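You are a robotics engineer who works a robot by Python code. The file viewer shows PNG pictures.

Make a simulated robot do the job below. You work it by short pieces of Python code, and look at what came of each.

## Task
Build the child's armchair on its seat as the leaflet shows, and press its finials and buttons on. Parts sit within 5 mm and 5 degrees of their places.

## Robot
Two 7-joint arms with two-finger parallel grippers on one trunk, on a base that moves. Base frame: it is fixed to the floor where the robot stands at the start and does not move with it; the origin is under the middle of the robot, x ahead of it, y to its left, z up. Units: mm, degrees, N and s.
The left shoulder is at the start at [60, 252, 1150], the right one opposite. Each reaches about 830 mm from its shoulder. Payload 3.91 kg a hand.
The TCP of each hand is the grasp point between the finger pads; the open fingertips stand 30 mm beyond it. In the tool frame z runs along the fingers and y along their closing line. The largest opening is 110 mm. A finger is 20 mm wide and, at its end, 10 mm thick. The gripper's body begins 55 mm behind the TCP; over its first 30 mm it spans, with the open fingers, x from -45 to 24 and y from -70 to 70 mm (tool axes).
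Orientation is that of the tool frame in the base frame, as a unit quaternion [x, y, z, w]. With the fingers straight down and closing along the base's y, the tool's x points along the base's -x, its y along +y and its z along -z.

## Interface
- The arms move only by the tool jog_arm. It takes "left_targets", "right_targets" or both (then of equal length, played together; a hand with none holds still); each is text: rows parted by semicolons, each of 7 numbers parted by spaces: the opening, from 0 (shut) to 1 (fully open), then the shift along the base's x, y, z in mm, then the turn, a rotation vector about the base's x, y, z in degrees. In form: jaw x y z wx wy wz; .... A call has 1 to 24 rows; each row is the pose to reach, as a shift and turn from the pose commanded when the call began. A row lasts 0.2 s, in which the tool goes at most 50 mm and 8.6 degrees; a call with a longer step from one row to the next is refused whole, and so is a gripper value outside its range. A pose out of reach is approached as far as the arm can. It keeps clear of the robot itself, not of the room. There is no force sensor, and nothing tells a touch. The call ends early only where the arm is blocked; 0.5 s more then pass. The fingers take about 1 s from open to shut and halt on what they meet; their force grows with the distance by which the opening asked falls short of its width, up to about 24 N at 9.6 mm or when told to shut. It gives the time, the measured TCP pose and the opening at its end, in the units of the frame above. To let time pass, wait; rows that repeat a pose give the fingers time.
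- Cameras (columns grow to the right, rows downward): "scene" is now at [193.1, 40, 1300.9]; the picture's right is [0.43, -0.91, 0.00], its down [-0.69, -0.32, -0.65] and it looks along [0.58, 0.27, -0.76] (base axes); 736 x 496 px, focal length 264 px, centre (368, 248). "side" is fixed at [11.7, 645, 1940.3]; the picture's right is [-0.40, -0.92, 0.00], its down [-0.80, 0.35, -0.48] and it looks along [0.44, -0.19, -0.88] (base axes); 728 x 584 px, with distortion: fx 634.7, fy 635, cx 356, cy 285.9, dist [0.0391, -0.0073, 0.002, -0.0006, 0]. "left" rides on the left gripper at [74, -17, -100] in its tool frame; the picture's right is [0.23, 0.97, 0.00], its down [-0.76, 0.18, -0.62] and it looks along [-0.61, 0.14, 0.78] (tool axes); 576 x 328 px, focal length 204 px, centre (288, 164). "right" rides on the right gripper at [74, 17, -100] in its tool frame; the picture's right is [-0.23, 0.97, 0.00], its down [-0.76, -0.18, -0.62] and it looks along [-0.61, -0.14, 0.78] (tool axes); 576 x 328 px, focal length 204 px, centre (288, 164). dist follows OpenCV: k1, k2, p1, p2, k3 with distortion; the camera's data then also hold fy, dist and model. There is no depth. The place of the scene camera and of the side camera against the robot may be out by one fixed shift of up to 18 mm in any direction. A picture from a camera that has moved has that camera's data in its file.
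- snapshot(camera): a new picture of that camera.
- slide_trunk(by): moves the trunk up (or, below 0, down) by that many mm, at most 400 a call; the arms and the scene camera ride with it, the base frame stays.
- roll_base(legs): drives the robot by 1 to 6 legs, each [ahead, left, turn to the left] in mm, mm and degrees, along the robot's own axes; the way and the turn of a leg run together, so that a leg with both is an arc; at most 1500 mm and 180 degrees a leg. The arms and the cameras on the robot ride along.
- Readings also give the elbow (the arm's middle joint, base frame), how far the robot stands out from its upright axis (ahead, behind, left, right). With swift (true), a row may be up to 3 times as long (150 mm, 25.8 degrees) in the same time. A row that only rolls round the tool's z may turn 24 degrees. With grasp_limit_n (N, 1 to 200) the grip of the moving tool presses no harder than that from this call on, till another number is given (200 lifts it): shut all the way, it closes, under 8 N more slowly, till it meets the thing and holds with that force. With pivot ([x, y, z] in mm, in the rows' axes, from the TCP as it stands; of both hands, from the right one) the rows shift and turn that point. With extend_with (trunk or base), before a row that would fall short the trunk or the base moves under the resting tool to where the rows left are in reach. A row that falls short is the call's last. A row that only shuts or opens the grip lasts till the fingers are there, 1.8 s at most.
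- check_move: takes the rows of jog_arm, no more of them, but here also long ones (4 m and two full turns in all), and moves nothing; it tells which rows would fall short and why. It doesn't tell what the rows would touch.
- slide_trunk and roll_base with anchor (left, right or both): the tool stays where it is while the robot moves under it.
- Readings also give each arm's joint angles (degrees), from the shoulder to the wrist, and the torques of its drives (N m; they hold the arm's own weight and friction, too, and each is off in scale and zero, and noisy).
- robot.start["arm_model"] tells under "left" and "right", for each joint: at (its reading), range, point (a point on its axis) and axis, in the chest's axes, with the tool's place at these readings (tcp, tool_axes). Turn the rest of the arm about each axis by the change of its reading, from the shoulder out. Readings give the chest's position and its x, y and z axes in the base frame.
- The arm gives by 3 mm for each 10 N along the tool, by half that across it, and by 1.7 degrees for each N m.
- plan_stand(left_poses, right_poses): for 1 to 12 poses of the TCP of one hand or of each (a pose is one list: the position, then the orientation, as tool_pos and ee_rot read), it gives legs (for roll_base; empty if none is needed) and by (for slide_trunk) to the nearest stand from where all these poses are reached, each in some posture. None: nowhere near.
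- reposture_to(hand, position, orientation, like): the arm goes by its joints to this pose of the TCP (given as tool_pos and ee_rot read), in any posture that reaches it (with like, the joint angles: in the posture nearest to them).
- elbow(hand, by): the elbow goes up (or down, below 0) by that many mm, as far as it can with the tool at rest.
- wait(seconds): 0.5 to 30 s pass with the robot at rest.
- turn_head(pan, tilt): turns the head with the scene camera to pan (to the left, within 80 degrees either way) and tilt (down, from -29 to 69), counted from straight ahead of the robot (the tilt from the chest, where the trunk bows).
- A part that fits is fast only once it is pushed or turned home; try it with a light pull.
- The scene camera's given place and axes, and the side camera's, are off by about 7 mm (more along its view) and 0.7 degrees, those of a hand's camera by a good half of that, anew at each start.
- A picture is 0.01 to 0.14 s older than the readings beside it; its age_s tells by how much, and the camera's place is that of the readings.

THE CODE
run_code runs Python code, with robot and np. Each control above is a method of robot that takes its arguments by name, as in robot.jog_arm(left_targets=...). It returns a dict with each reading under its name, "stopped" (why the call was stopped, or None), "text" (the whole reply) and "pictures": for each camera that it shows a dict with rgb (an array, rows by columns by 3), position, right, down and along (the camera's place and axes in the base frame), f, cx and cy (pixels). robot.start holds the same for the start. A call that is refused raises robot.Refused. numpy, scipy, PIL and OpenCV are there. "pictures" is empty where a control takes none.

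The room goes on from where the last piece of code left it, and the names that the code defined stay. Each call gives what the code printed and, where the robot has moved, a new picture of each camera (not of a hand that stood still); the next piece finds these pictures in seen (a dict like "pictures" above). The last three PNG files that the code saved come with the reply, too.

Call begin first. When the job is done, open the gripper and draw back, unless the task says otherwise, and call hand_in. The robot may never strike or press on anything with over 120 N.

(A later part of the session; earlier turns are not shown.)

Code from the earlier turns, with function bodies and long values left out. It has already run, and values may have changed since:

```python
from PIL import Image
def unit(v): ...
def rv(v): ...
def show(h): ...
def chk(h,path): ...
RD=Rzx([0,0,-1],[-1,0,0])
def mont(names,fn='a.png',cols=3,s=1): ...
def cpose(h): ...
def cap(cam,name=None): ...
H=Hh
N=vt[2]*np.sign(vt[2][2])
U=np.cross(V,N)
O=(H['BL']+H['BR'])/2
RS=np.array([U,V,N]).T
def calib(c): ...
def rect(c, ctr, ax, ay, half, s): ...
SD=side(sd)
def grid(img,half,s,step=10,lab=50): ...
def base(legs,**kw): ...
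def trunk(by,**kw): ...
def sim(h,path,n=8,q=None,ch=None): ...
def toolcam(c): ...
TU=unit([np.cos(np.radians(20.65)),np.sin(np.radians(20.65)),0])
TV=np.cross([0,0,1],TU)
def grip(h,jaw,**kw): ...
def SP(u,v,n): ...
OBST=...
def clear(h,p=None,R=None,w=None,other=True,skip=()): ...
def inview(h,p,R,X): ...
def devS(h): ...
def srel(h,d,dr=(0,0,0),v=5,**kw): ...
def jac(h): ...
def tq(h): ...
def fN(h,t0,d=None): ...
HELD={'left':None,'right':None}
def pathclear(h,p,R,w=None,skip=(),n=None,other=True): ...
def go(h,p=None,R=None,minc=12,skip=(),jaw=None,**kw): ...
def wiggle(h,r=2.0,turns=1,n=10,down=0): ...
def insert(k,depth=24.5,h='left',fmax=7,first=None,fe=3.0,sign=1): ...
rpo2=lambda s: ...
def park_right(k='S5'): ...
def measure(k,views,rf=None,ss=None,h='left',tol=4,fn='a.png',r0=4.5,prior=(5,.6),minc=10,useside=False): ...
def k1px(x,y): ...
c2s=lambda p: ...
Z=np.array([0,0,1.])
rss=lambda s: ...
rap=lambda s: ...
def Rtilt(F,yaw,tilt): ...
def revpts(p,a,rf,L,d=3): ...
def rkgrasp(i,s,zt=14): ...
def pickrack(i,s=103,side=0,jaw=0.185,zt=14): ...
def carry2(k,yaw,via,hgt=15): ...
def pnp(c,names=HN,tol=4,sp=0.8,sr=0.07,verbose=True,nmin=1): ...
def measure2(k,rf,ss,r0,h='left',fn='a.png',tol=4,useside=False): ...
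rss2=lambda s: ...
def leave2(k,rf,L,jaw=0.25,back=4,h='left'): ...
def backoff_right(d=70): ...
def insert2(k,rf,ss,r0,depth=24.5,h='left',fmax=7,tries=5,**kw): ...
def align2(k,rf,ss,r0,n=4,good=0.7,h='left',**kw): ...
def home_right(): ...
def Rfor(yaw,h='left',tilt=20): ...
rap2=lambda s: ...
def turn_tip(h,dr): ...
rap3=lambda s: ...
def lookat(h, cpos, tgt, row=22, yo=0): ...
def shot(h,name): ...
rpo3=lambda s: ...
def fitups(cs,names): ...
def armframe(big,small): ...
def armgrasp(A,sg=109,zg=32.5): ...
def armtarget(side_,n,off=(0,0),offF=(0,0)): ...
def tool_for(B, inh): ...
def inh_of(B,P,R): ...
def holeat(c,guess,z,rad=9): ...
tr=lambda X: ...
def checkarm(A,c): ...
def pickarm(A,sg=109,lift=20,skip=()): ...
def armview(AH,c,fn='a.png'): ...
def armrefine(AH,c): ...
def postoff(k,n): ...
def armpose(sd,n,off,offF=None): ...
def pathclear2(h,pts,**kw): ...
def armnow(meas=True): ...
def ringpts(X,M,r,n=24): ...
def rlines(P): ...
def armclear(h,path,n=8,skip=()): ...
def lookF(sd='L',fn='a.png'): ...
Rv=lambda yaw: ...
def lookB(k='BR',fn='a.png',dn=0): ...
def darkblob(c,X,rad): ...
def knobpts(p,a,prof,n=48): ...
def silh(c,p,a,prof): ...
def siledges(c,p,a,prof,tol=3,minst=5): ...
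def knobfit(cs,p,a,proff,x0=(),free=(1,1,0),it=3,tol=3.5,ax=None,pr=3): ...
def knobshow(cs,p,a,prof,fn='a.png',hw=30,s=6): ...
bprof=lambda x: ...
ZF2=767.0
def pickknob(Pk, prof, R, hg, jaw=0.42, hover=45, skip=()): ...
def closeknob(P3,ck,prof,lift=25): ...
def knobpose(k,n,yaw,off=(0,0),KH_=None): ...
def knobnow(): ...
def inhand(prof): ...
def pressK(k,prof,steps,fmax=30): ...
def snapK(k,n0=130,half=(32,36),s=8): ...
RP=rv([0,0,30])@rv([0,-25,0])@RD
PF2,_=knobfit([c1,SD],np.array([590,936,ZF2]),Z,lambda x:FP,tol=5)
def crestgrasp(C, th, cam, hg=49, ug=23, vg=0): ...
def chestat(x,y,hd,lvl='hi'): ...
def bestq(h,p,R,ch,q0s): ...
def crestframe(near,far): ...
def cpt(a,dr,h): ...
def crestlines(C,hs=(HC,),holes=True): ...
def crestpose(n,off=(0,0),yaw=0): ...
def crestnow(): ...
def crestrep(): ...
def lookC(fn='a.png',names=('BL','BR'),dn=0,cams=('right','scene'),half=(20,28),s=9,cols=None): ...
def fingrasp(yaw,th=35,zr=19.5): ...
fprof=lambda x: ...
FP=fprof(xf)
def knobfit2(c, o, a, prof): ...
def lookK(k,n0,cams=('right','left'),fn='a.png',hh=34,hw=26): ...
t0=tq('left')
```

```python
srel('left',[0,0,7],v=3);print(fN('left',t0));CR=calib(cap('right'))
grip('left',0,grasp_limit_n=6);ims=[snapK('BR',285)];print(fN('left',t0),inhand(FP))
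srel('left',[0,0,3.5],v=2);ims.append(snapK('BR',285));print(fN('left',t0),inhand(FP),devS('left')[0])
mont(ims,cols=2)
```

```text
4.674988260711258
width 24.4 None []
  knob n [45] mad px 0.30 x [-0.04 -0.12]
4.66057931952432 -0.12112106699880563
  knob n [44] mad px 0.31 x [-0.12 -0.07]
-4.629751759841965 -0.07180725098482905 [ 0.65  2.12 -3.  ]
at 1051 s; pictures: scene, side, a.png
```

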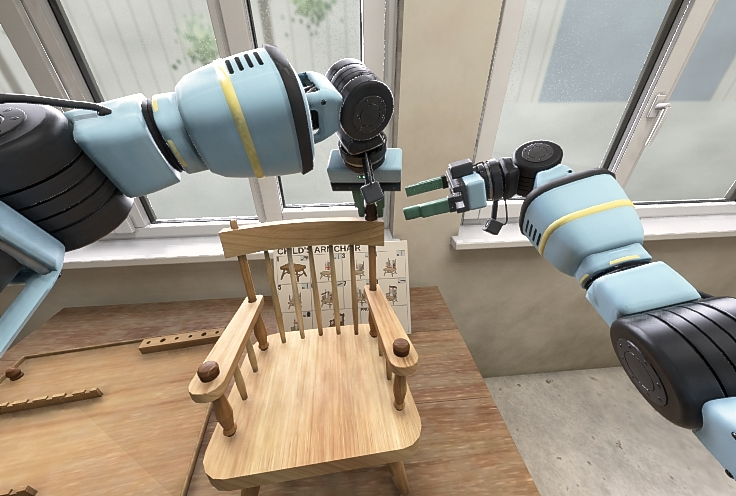

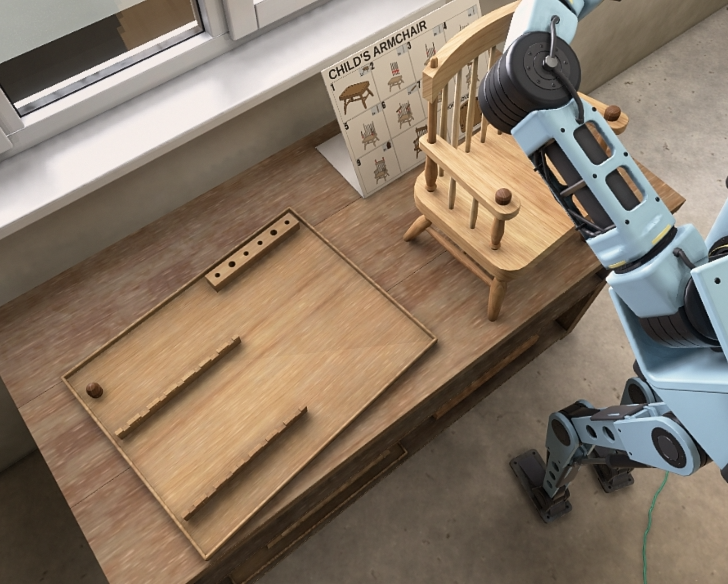

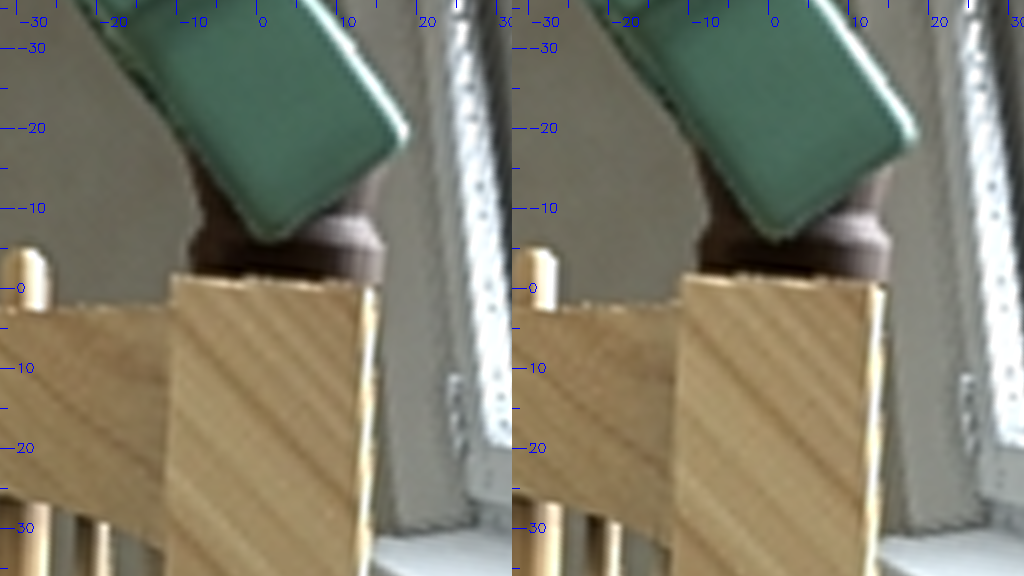

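```python
srel('left',[0,0,-2.5],v=2);grip('left',0,grasp_limit_n=200);srel('left',[0,0,-3],v=2);print(fN('left',t0))
srel('left',[0,0,3],v=3);grip('left',0.42);HELD['left']=None
P,R=cpose('left');srel('left',[-12,0,18],v=6);srel('left',[-50,0,40],v=15)
OBST['fR']=knobpts(H['BR']+N*285+U*3,N,FP,12)
p3,R3=lookat('right',SP(-80,-265,287),H['BR']+N*297,20,0);print(pathclear('right',p3,R3))
print(go('left',P+RS@[-150,30,60],R));print(go('right',p3,R3,minc=12))
c=calib(cap('right','finR'));X=H['BR']+N*290+U*3;L=unit(np.cross(X-c['position'],N));Image.fromarray(grid(rect(c,X,L,-N,(45,40),11),(45,40),11,5,10)).save('a.png');print((c['position']-O)@RS)
```

```text
width 24.0 None []
2.358417726990897
width 46.3 None []
{'left': 10, 'fR': 33, 'crest': 36}
{'right': 45, 'fR': 74, 'BR': 84}
{'fR': 33, 'crest': 36, 'BR': 41}
[ -79.73 -264.38  288.03]
at 1060 s; pictures: scene, right, left, side, a.png
```

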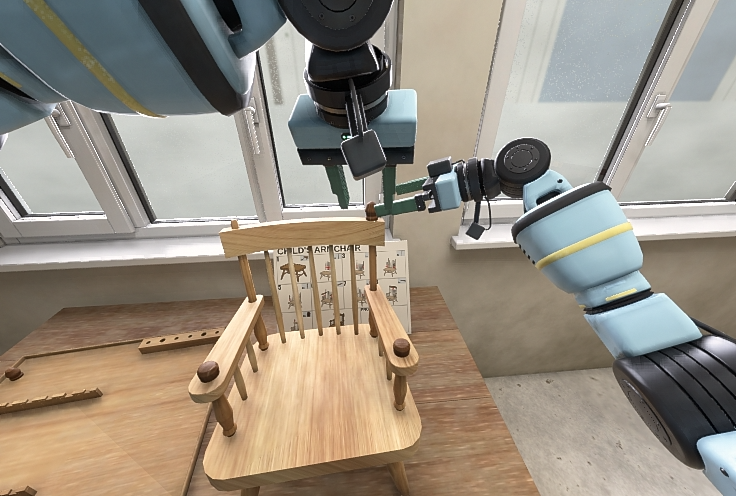

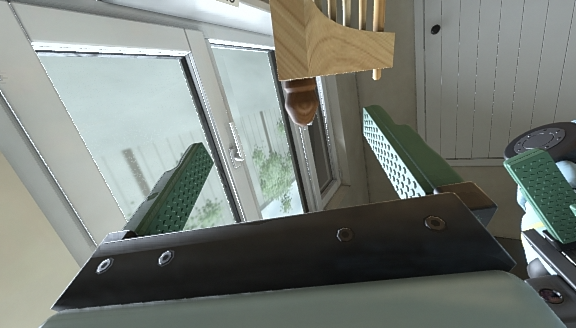

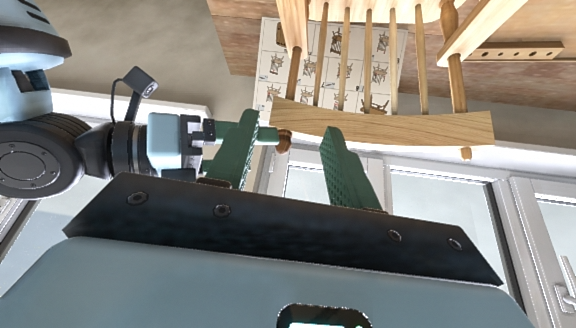

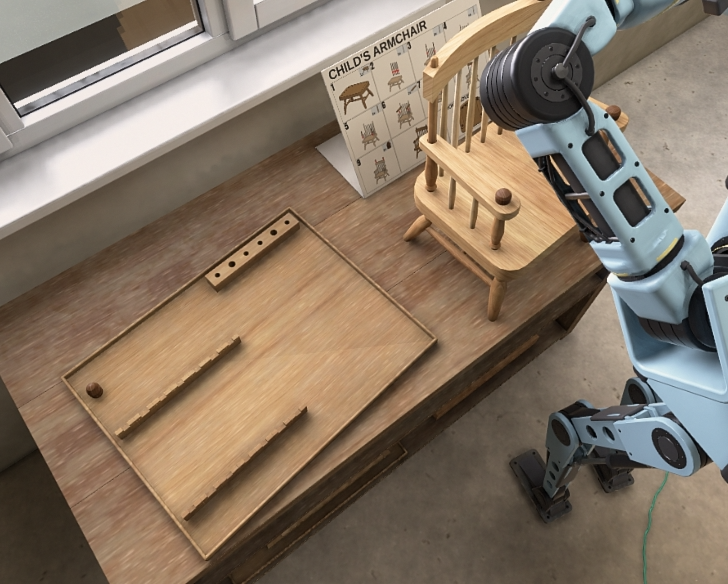

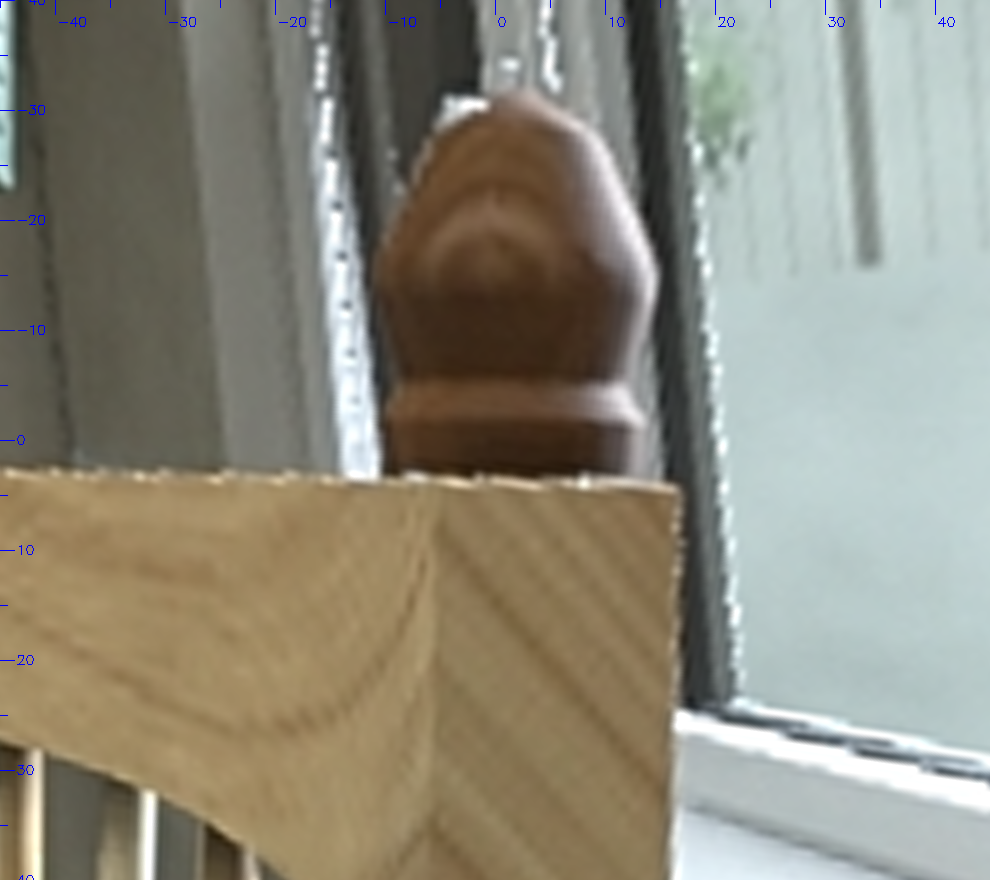

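```python
Pr,Rr=cpose('right');print(go('right',Pr-Rr[:,2]*90,Rr));print(go('right',[600,-420,1230],rv([0,0,50])@rv([0,-45,0])@RD));print(go('right',[500,-560,1150],RP));show('right')
print(go('left',[600,130,1310]))
P,R=cpose('left');print(pathclear('left',P+[-130,535,0],R));Pr,Rr=cpose('right');print(pathclear('right',Pr+[-130,535,0],Rr))
base([[-140,530,1]]);print(go('left',[520,720,1080]));trunk(-60);print(clear('right'))
print(go('left',PF2+[-20,-10,130],rv([0,0,30])@rv([0,-10,0])@RD));c=calib(cap('left','f21'));show('left')
PF2,_=knobfit([c,SD],PF2,Z,lambda x:FP);print(PF2)
im=grid(rect(c,PF2+Z*16,-TV,-TU,70,6),70,6,10,20);Image.fromarray(im).save('a.png')
```

```text
{'crest': 49, 'fR': 50, 'BR': 57}
{'left': 83}
{}
right p [ 498.2 -560.4 1149.3] z [ 0.37  0.21 -0.91] x [-0.78 -0.45 -0.42] w 110.1 q [12.0, 70.4, 28.8, 123.3, 89.6, -99.7, -2.7] el [187.1, -683.4, 1147.6]
{'BL': 93}
{'BL': 85, 'crest': 86}
{}
None [] [18.2, 420.1, -0.3] [20.1, 419.4, 1249.3] [465.0, 280.0, 568.0, 645.0]
{}
None [] [56.1, 420.7, 1185.2] [[0.9243, -0.0034, -0.3817], [0.0037, 1.0, 0.0], [0.3817, -0.0014, 0.9243]] [-437.0, 77.0]
{'seat': 107, 'AR': 115, 'FR': 140, 'bR': 142}
{'fin2': 75}
left p [571.1 928.4 895. ] z [ 0.15  0.09 -0.99] x [-0.85 -0.49 -0.17] w 46.3 q [78.3, 61.0, -55.8, 78.6, 66.9, -83.1, 43.3] el [234.7, 949.9, 1092.1]
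  knob n [48, 48] mad px 0.21 x [-0.65  0.54]
[590.07 937.86 767.  ]
at 1077 s; pictures: scene, right, left, side, a.png
```

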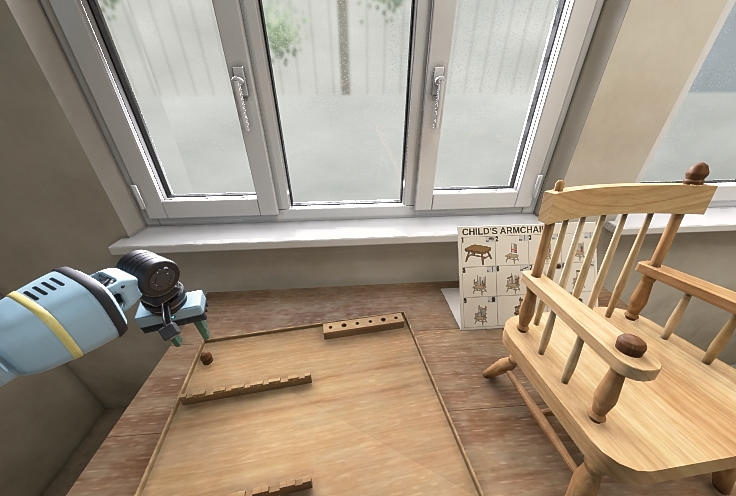

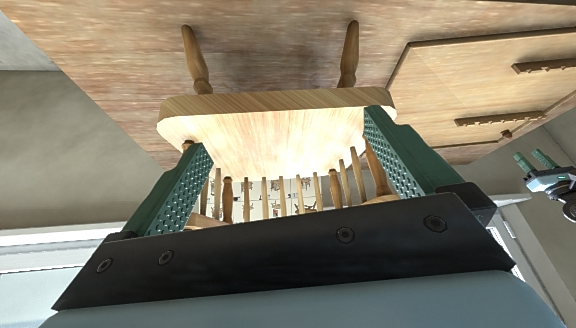

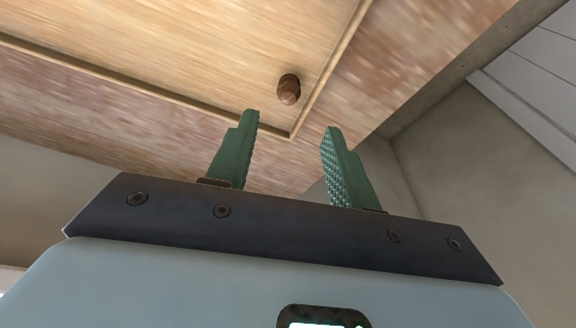

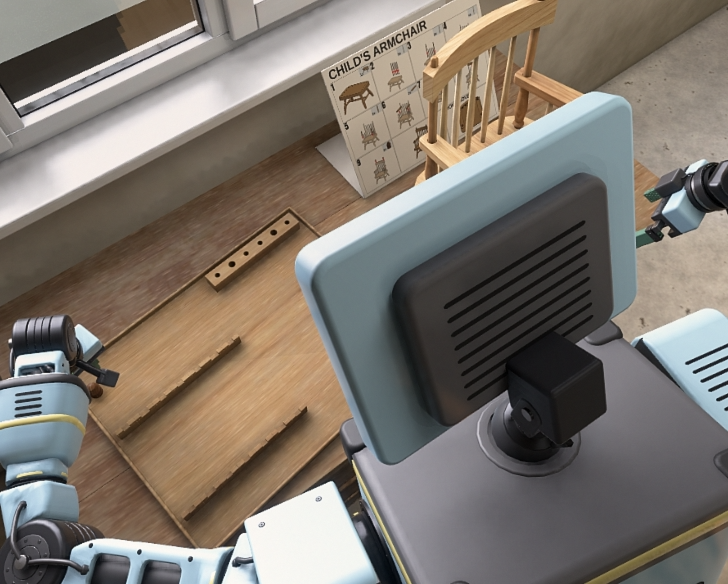

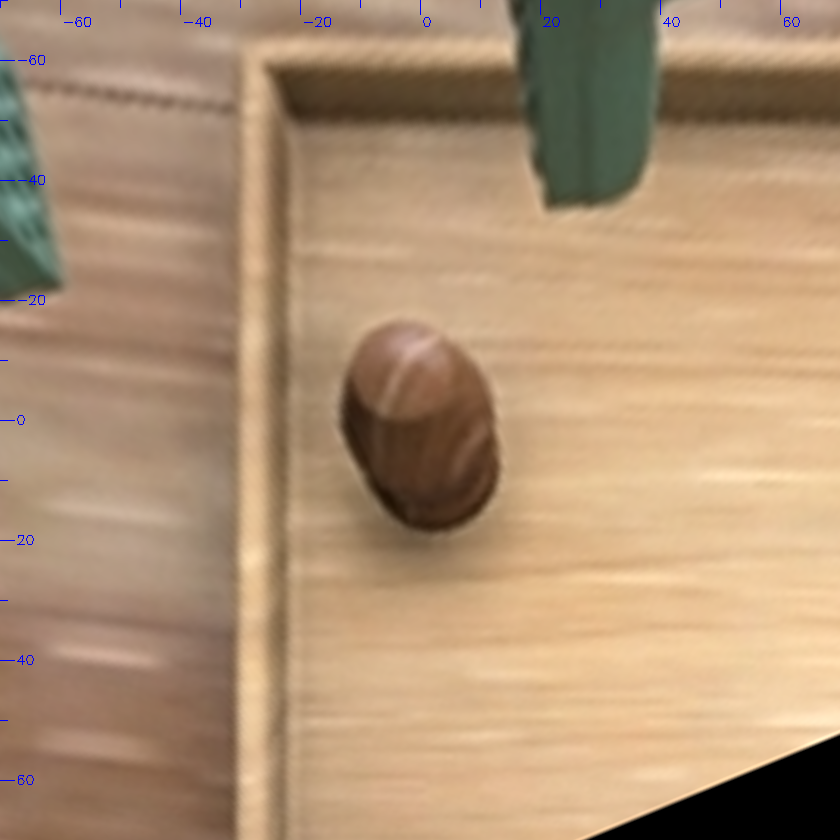

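```python
OBST.pop('fin2')
rimL=np.array([PF2+TV*v+TU*u+Z*h for v in(25,30) for u in np.arange(-120,65,2) for h in(0,6,12,17)]);rimF=np.array([PF2+TV*v+TU*u+Z*h for u in(59,64) for v in np.arange(-150,30,2) for h in(0,6,12,17)])
OBST['rim']=np.r_[rimL,rimF]
hg,Rg=fingrasp(110.6)
pth=[(PF2+hg+Z*100,rv([0,0,70])@rv([0,-20,0])@RD),(PF2+hg+Z*70,Rg),(PF2+hg,Rg)]
print(pathclear2('left',pth));sim('left',pth);chk('left',pth)
```

```text
[{'rim': 82}, {'rim': 61}, {'rim': 10}]
[ 81.  54. -57.  76.  51. -91.  86.] err 0.0 margin 24 elbow [ 269.  926. 1078.]
[  84.   39.  -61.   54.   36. -104.  119.] err 0.0 margin 11 elbow [ 327.  858. 1060.]
[ 81.  33. -62.  42.  35. -94. 119.] err 0.0 margin 12 elbow [ 334.  830. 1036.]
every row is in reach
at 1077 s; pictures: scene, side
```

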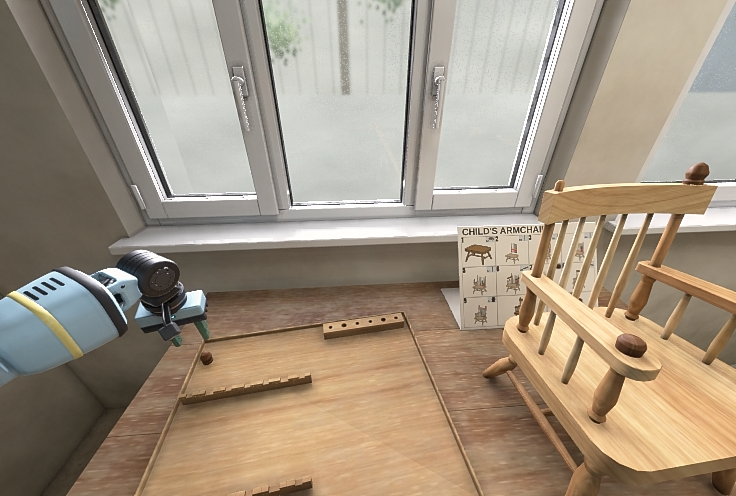

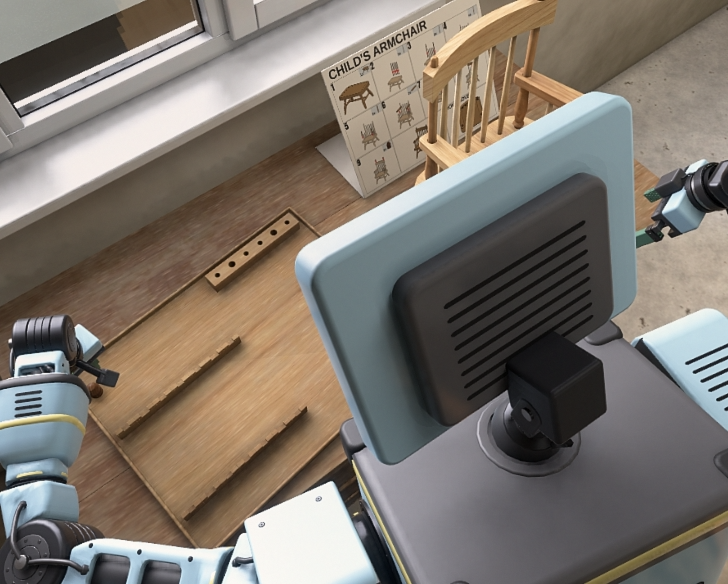

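```python
for p_,R_ in pth[:2]: go('left',p_,R_)
P3,ck=pickknob(PF2,FP,Rg,hg,jaw=0.42,hover=35)
o=(P3-ck['P'])@ck['R'];print(o,'corner height',(ck['P']+ck['R']@[10,0,30])[2]-ZF2,P3-PF2)
assert abs(o[0]-10)<2.5 and abs(o[1])<2.5 and 31<o[2]<36
KH=closeknob(P3,ck,FP,lift=35)
print(knobfit2(toolcam(ck),o,KH[1],FP),knobfit2(toolcam(cap('left')),*KH,FP))
```

```text
{'rim': 32}
  knob n [48] mad px 0.19 x [-0.16 -0.37]
{'rim': 18}
  knob n [48] mad px 0.18 x [ 0.97 -1.78]
err [ 0.33 -1.06  0.7 ]
  knob n [48] mad px 0.19 x [-0.37  1.19]
err [-0.29  2.05 -4.53]
f 0.42865067924487493 z -0.39099012323742954
  knob n [48] mad px 0.20 x [-1.06  0.31]
[ 9.42  0.52 33.23] corner height 2.3054938351875762 [-0.61 -0.65  0.  ]
width 24.5 None []
  knob n [48] mad px 0.29 x [-0.78 -0.41]
  knob n [48] mad px 0.21 x [0.04 0.09]
in hand [ 9.42  0.52 33.23] [10.07 -0.41 32.78] [10.03 -0.32 32.8 ] [-0.58  0.   -0.82] width 24.5
[-0. -0. -0. -0. -0.] [ 0.16  0.02 -0.13 -0.59 -0.13]
at 1086 s; pictures: scene, left, side, a.png
```

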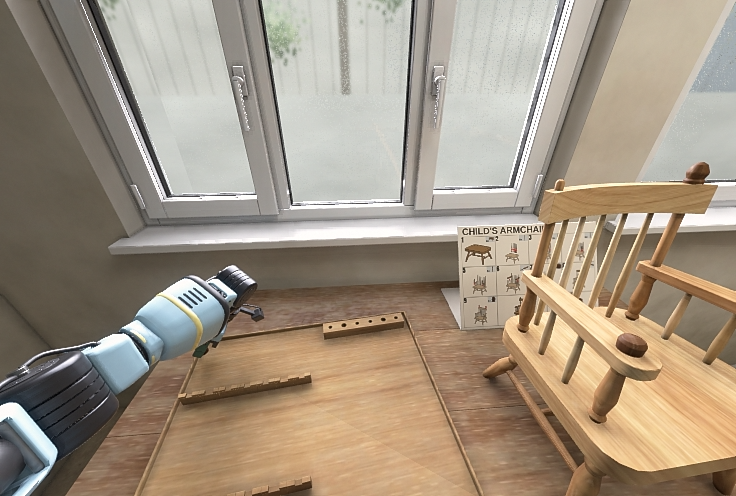

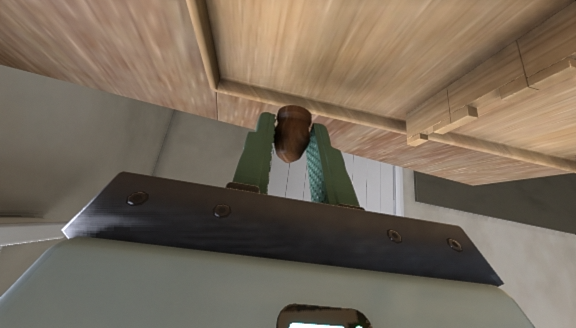

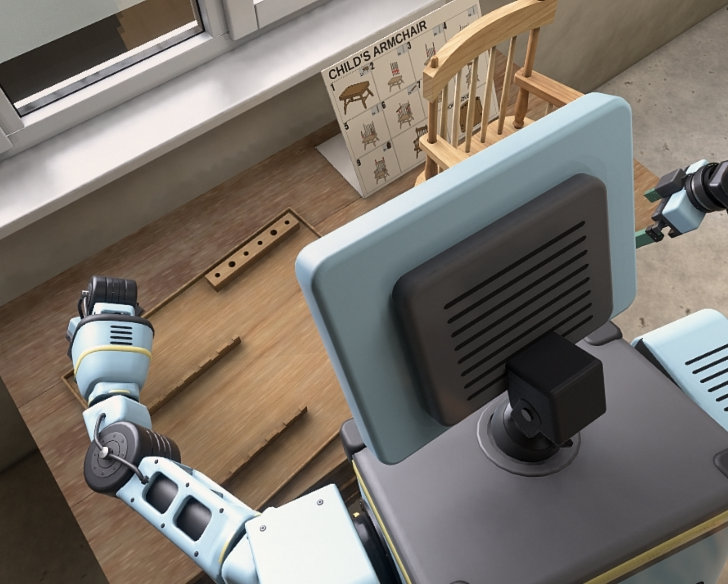

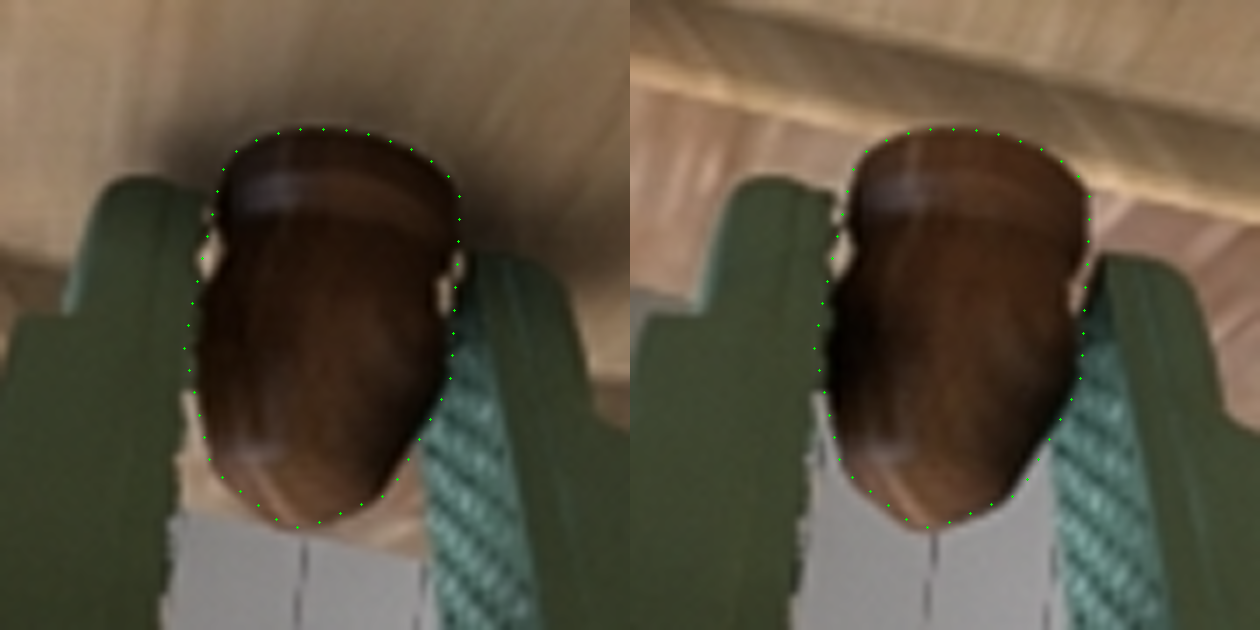

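```python
P,R=cpose('left');print(go('left',P+[-10,-10,70],R,v=20))
Pt,Rt=knobpose('BL',325,-15,(3.5,0.5));print(Pt)
print(go('left',[560,860,960],rv([0,0,-55])@R));print(go('left',[520,700,1080],Rt));trunk(60);print(go('left',[520,650,1320],Rt));show('left')
P,R=cpose('left');print(pathclear('left',P+[65,-340,0],R));Pr,Rr=cpose('right');print(pathclear('right',Pr+[65,-340,0],Rr))
base([[68,-340,0]])
print(go('left',Pt+N*15,Rt,v=25));print(go('left',Pt,Rt,v=8));show('left');print(devS('left'))
for cp in [(-130,-50,283),(-150,-50,283),(-130,-70,283),(-170,-30,283)]:
    for yo in(-8,0,8):
        p3,R3=lookat('right',SP(*cp),H['BL']+N*300,22,yo);print(cp,yo,clear('right',p3,R3),inview('right',p3,R3,H['BL']+N*300))
```

```text
{'rim': 45}
[ 684.28  221.69 1295.94]
{'rim': 98}
{}
None [] [20.8, 421.7, 1246.9] [[0.98, -0.0036, -0.199], [0.0037, 1.0, 0.0], [0.199, -0.0008, 0.98]] [-497.0, 17.0]
{}
left p [ 518.9  652.1 1324.5] z [ 0.5  -0.   -0.87] x [-0.87 -0.05 -0.49] w 24.5 q [118.5, 43.4, -68.5, 100.5, 83.1, -104.0, 57.4] el [289.1, 880.4, 1332.7]
{}
{}
None [] [89.3, 86.0, -0.3] [88.8, 84.6, 1246.6] [520.0, 280.0, 536.0, 643.0]
{'BL': 37, 'crest': 55, 'S1': 88}
{'BL': 22, 'crest': 40, 'S1': 74}
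left p [ 683.   221.5 1297.4] z [ 0.5  -0.   -0.87] x [-0.87 -0.05 -0.49] w 24.5 q [116.4, 23.3, -74.1, 76.9, 74.4, -96.2, 53.6] el [413.6, 437.8, 1334.3]
(array([-1.43,  0.19,  1.32]), array([-0.29, -0.17, -0.08]))
(-130, -50, 283) -8 {'crest': 26, 'fR': 50, 'left': 53, 'S3': 55} [337.  95.]
(-130, -50, 283) 0 {'crest': 25, 'S3': 55, 'fR': 57, 'S2': 59} [307. 102.]
(-130, -50, 283) 8 {'crest': 25, 'S2': 55, 'S3': 60, 'left': 62} [278. 109.]
(-150, -50, 283) -8 {'crest': 26, 'S4': 57, 'S3': 58, 'fR': 60} [337.  95.]
(-150, -50, 283) 0 {'crest': 27, 'S3': 56, 'S4': 66, 'S2': 66} [307. 102.]
(-150, -50, 283) 8 {'crest': 31, 'S3': 60, 'S2': 61, 'left': 68} [278. 109.]
(-130, -70, 283) -8 {'crest': 26, 'fR': 38, 'BR': 45, 'S4': 56} [337.  95.]
(-130, -70, 283) 0 {'crest': 25, 'fR': 46, 'BR': 53, 'S3': 54} [307. 102.]
(-130, -70, 283) 8 {'crest': 26, 'fR': 52, 'S3': 56, 'S2': 59} [278. 109.]
(-170, -30, 283) -8 {'crest': 34, 'S4': 61, 'left': 61, 'S3': 64} [337.  95.]
(-170, -30, 283) 0 {'crest': 36, 'S3': 61, 'left': 63, 'S4': 70} [307. 102.]
(-170, -30, 283) 8 {'crest': 39, 'left': 55, 'S2': 65, 'S3': 66} [278. 109.]
at 1101 s; pictures: scene, right, left, side
```

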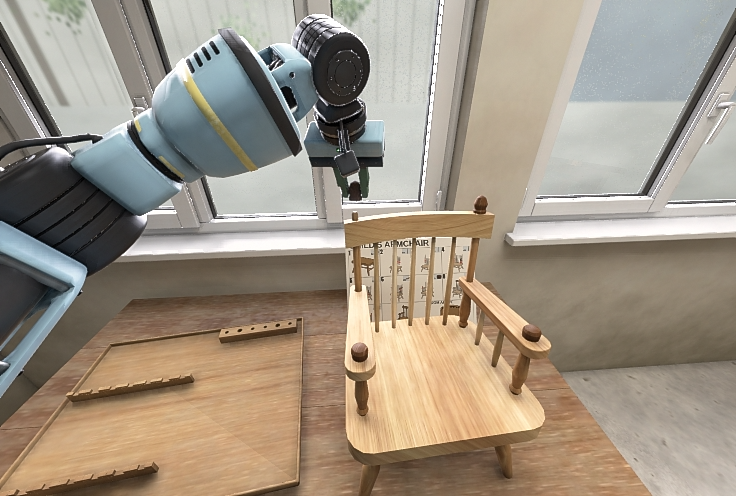

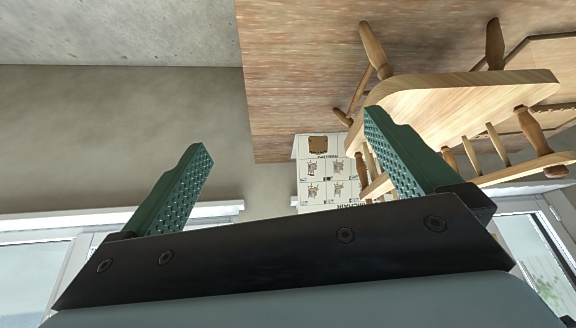

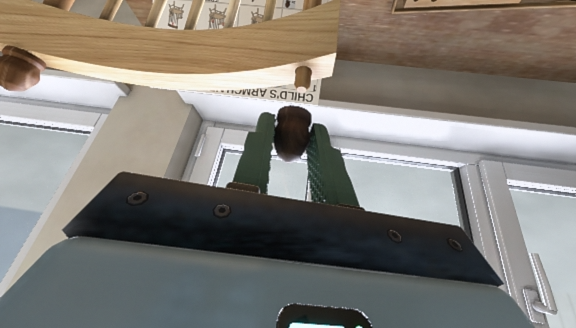

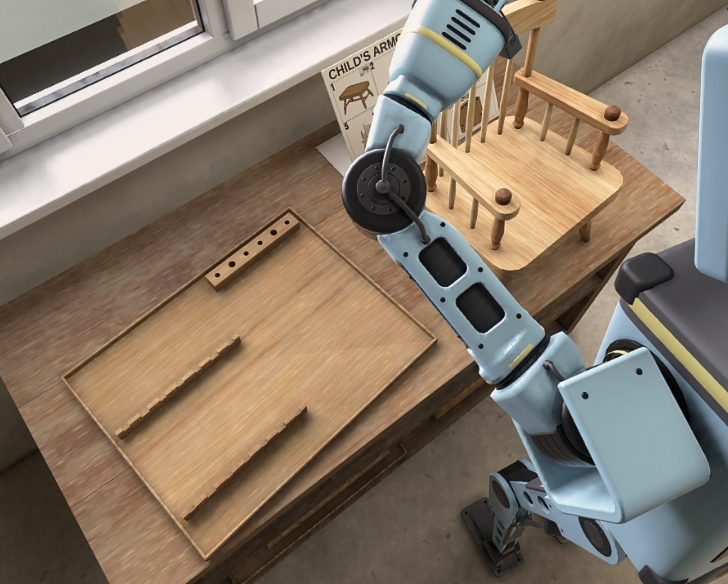

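```python
p3,R3=lookat('right',SP(-150,-50,287),H['BL']+N*300,22,6)
path=[([500,-280,1260],rv([0,0,50])@rv([0,-50,0])@RD),(p3-R3[:,2]*90-U*30,R3),(p3,R3)]
print(pathclear2('right',path));chk('right',path)
for p_,R_ in path: go('right',p_,R_,minc=20)
show('right')
Pk,a=knobnow();e=(H['BL']+RS@[3.5,0.5,308]-Pk)@RS;print(e);srel('left',e,[0.3,0.15,0],v=5)
Pk=lookK('BL',303)
```

```text
[{}, {}, {'crest': 31, 'S3': 60, 'S2': 63}]
every row is in reach
right p [ 649.6  110.3 1269.8] z [ 0.28  0.88 -0.39] x [-0.12 -0.37 -0.92] w 110.1 q [81.4, 14.0, -39.2, 85.6, 81.4, -66.3, -17.6] el [424.0, -228.7, 1156.1]
[  1.28   0.55 -18.3 ]
knob [  3.79   0.56 306.4 ] axis [-0.18 -0.29] dev [-0.84 -0.59 -0.9 ]
right L [ 0.75 -0.66]
left L [-0.12 -0.99]
at 1109 s; pictures: scene, right, left, side, a.png
```

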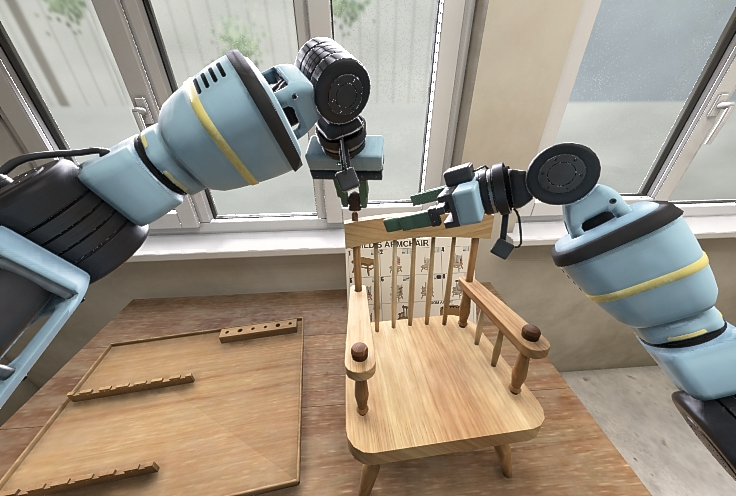

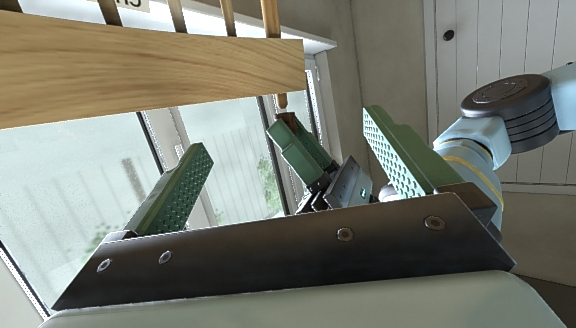

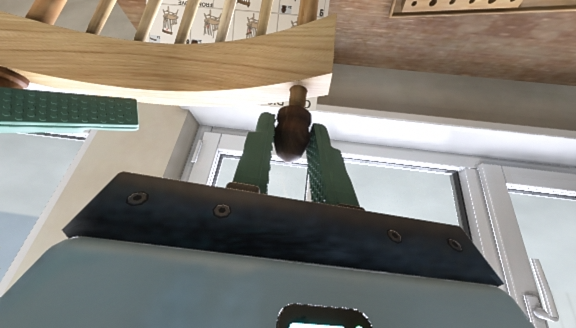

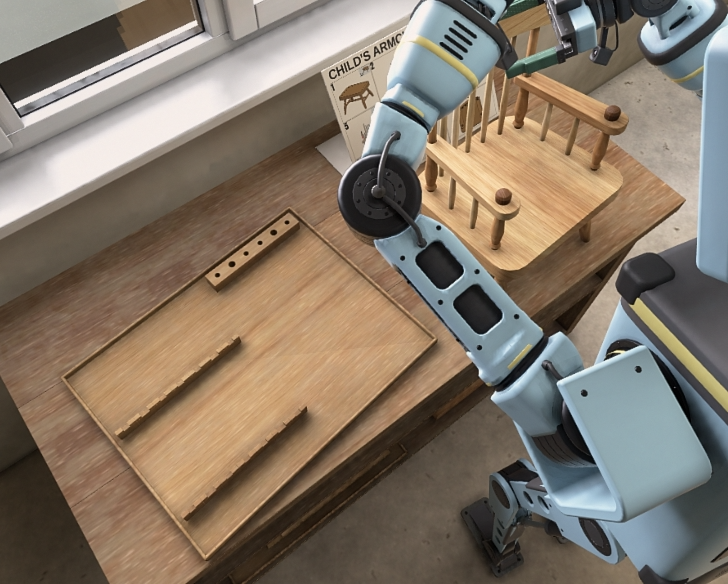

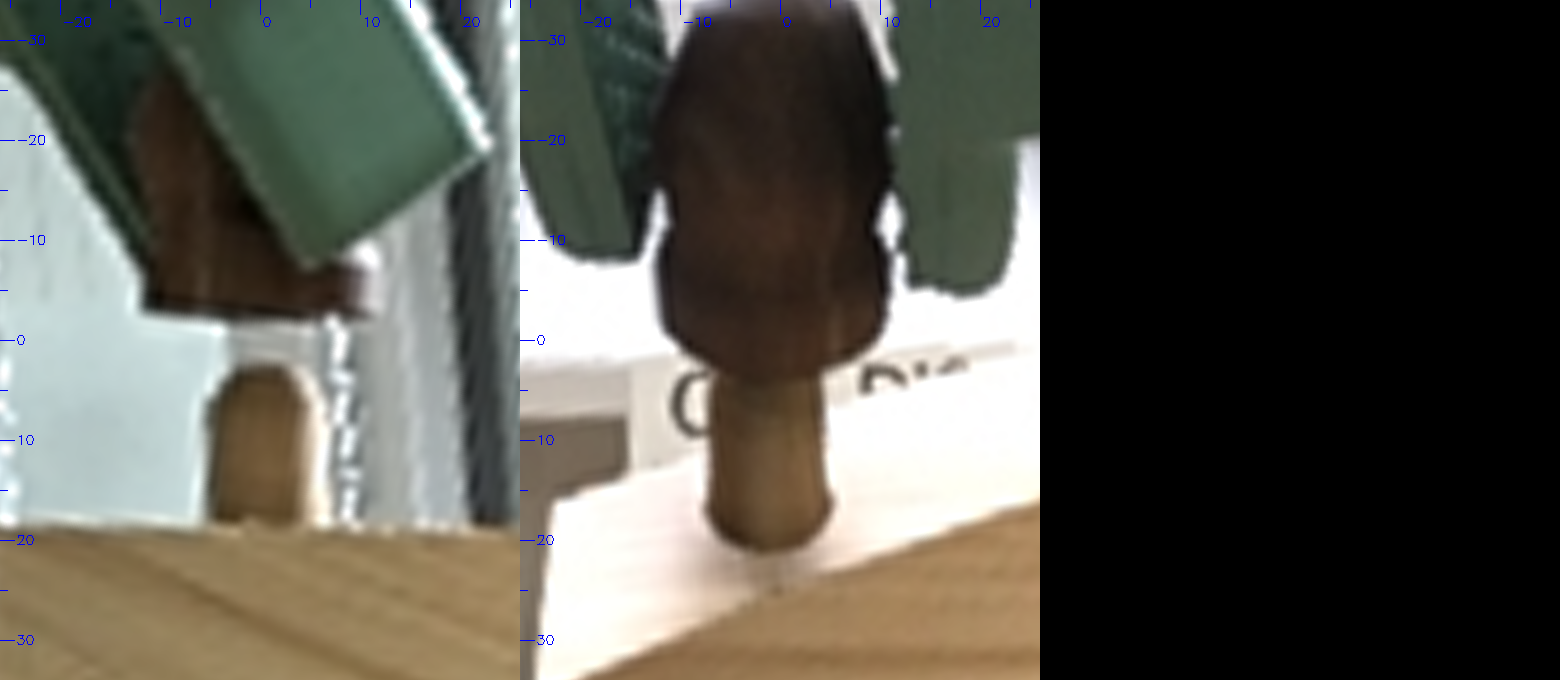

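```python
t0=tq('left');srel('left',[0.6,0.5,-4],v=2.5);print(fN('left',t0))
pressK('BL',FP,[3,3,4,4,2,2,2,2,2,1.5,1.5],16)
Pk=lookK('BL',295)
```

```text
-0.09192463699609953
  knob n [42] mad px 0.30 x [-0.33 -0.18]
n 298.8 f -0.1 slip -0.2 dev [ 0.13  0.54 -0.97] w 24.5
  knob n [43] mad px 0.38 x [-0.31 -0.28]
n 296.1 f 0.1 slip -0.3 dev [-0.76  1.21 -0.58] w 24.5
  knob n [45] mad px 0.31 x [-0.26 -0.2 ]
n 292.5 f -0.0 slip -0.2 dev [-1.73  1.3  -0.1 ] w 24.5
  knob n [45] mad px 0.31 x [-0.11 -0.19]
n 287.8 f 0.3 slip -0.2 dev [-1.24  1.4  -0.48] w 24.5
  knob n [44] mad px 0.29 x [-0.21 -0.19]
n 285.8 f 0.2 slip -0.2 dev [-1.54  2.18 -0.32] w 24.5
  knob n [45] mad px 0.31 x [-0.16 -0.25]
n 285.7 f 2.5 slip -0.2 dev [-1.47  2.05  1.59] w 24.5
  knob n [45] mad px 0.35 x [-0.19 -0.16]
n 286.0 f 6.8 slip -0.2 dev [-1.15  2.47  3.82] w 24.5
  knob n [45] mad px 0.30 x [-0.1  -0.03]
n 285.6 f 11.8 slip -0.0 dev [-1.12  1.24  4.92] w 24.5
  knob n [44] mad px 0.30 x [-0.09  0.15]
n 285.7 f 15.8 slip 0.2 dev [-0.76  1.02  6.86] w 24.5
  knob n [44] mad px 0.28 x [-0.18  0.28]
n 285.2 f 18.2 slip 0.3 dev [-1.63  0.88  8.17] w 24.5
knob [  3.57   2.85 285.15] axis [-0.87  0.11] dev [-1.63  0.88  8.17]
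right L [ 0.75 -0.66]
left L [-0.14 -0.99]
at 1115 s; pictures: scene, left, side, a.png
```

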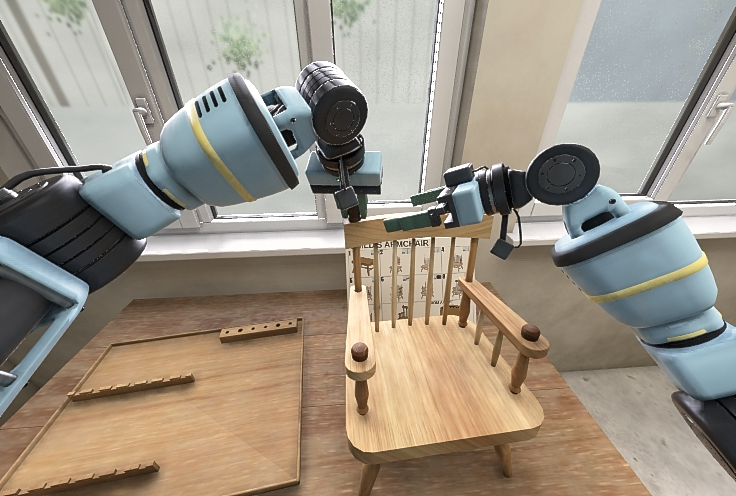

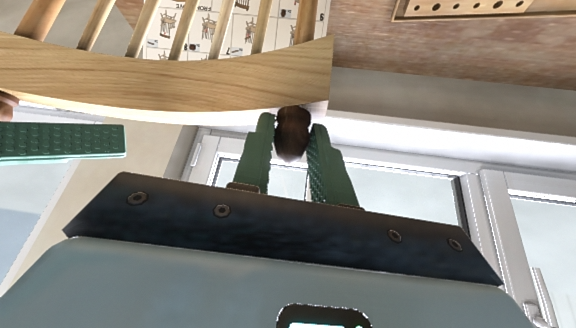

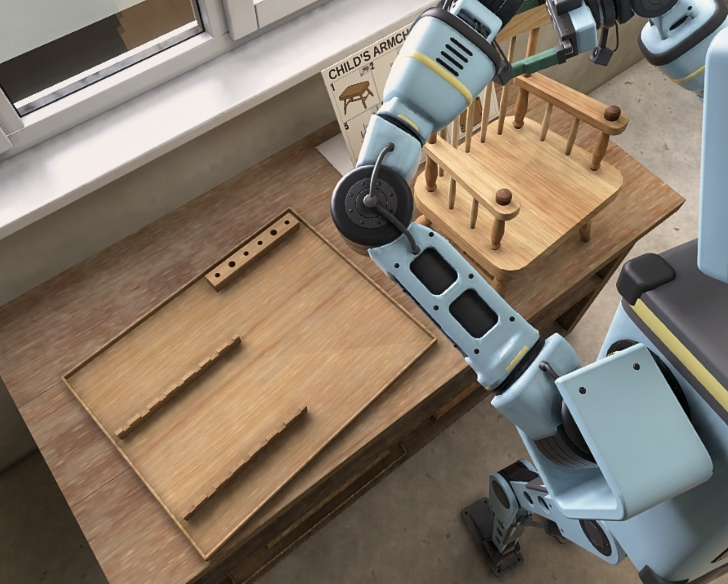

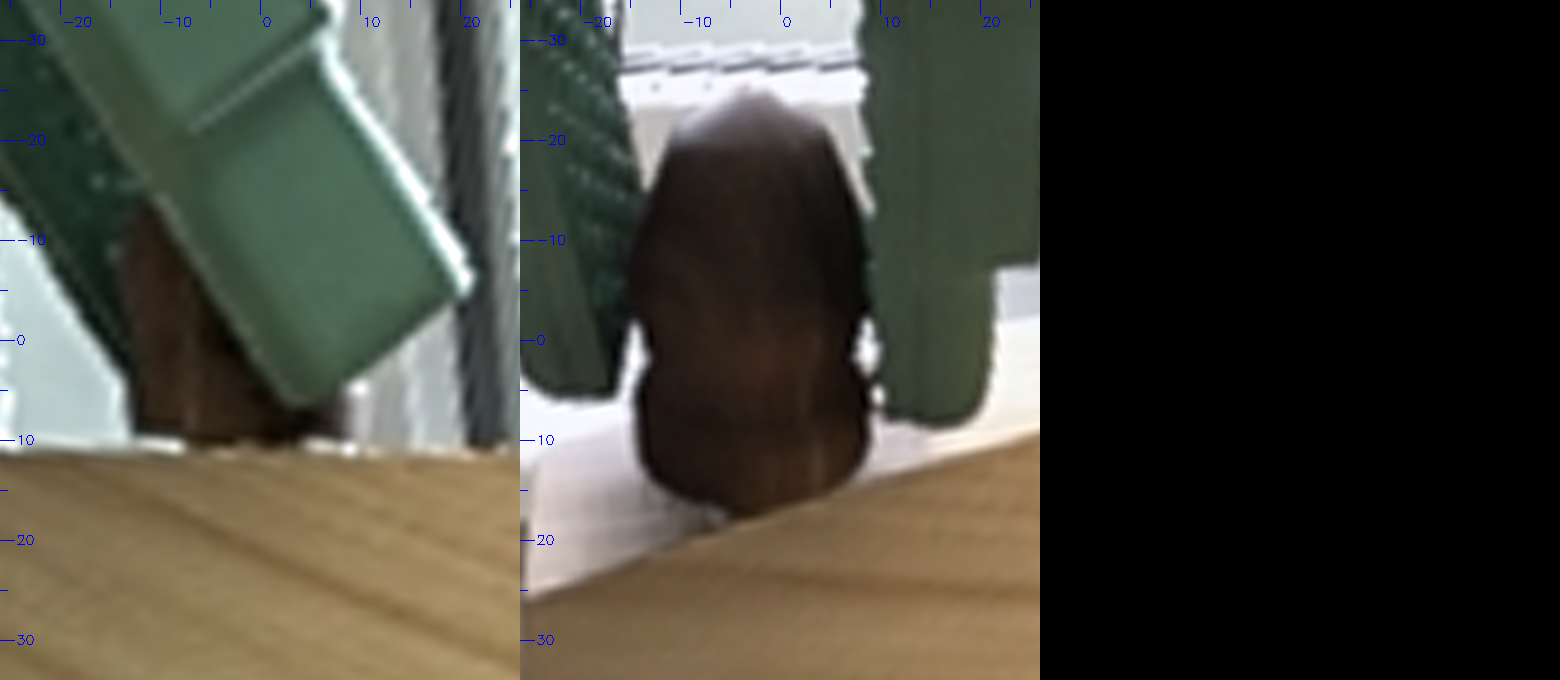

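```python
srel('left',[0,0,8],v=3);print(fN('left',t0));CR=calib(cap('right'))
grip('left',0,grasp_limit_n=6);ims=[snapK('BL',285)];print(fN('left',t0),inhand(FP))
srel('left',[0,0,3],v=2);ims.append(snapK('BL',285));print(fN('left',t0),inhand(FP),devS('left')[0])
mont(ims,cols=2)
```

```text
4.153353888997837
width 25.1 None []
  knob n [45] mad px 0.24 x [-0.24  0.39]
2.382579120415007 0.38507871022265777
  knob n [45] mad px 0.28 x [-0.25  0.34]
-3.4930947526059395 0.3426047597587119 [ 1.74  1.09 -2.28]
at 1117 s; pictures: scene, left, side, a.png
```

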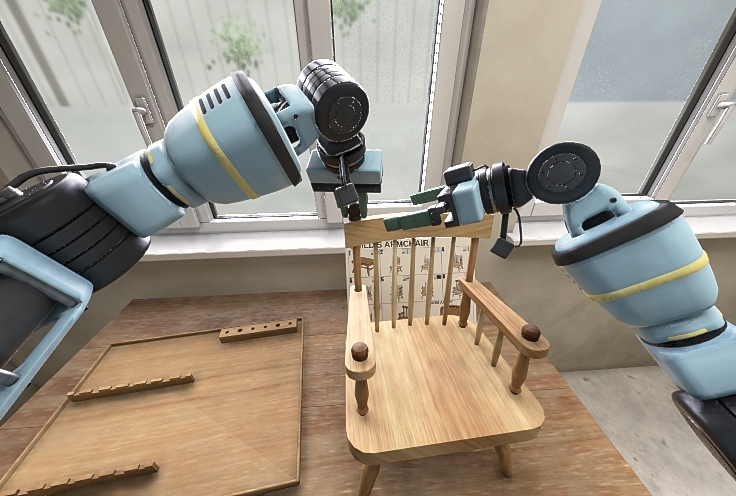

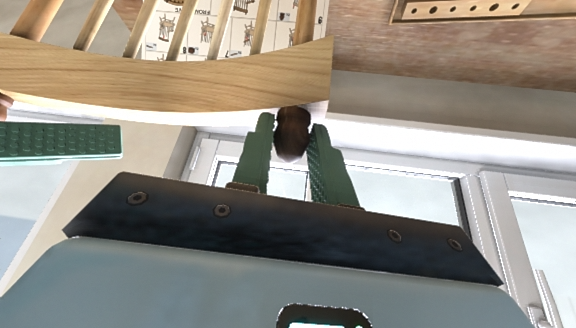

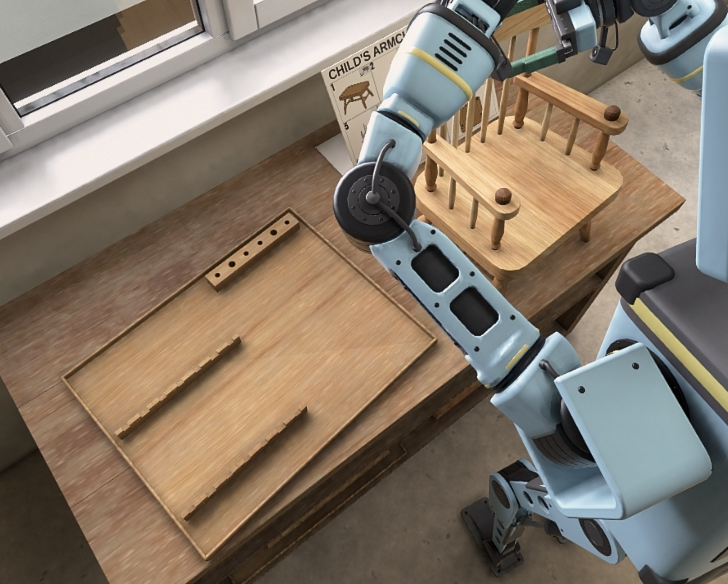

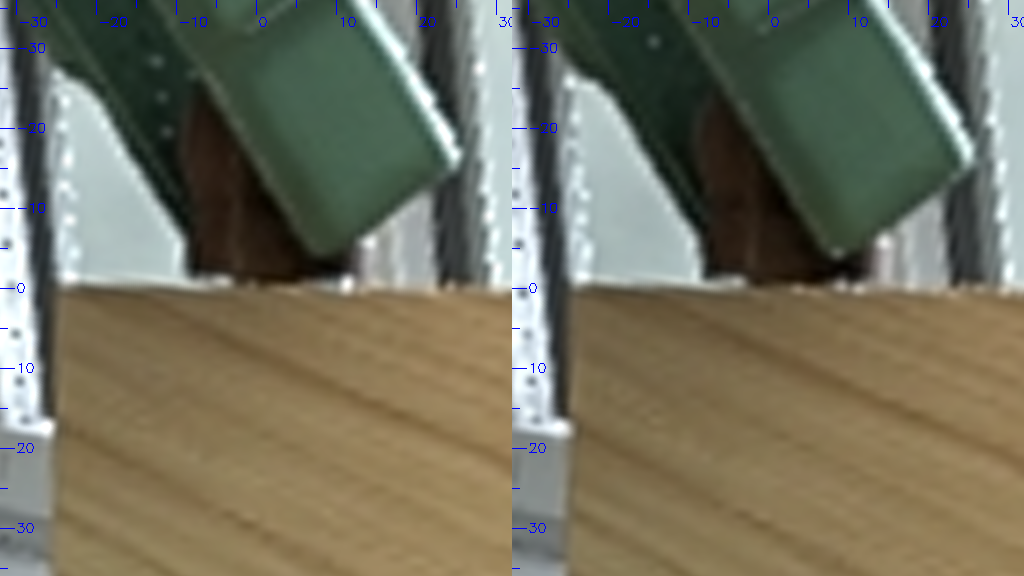

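```python
srel('left',[0,0,-2.5],v=2);grip('left',0,grasp_limit_n=200);srel('left',[0,-0.8,-5],v=2);print(fN('left',t0))
srel('left',[0,0,4.5],v=3);grip('left',0.42);HELD['left']=None
P,R=cpose('left');srel('left',[-12,0,18],v=6);srel('left',[-45,20,40],v=15)
OBST['fL']=knobpts(H['BL']+N*285+U*3,N,FP,12)
print(go('left',P+RS@[-130,130,40],R))
p3,R3=lookat('right',SP(-135,10,287),H['BL']+N*297,20,8);print(pathclear('right',p3,R3));print(go('right',p3,R3,minc=12))
c=calib(cap('right','finL'));X=H['BL']+N*290+U*3;L=unit(np.cross(X-c['position'],N));Image.fromarray(grid(rect(c,X,L,-N,(45,40),11),(45,40),11,5,10)).save('a.png');print((c['position']-O)@RS)
```

```text
width 24.5 None []
13.353268093902146
width 46.5 None []
{'right': 55, 'fL': 64, 'BL': 73}
{'crest': 28, 'fL': 52, 'S2': 58}
{'crest': 28, 'fL': 52, 'S2': 58}
[-136.97    9.73  289.47]
at 1126 s; pictures: scene, right, left, side, a.png
```

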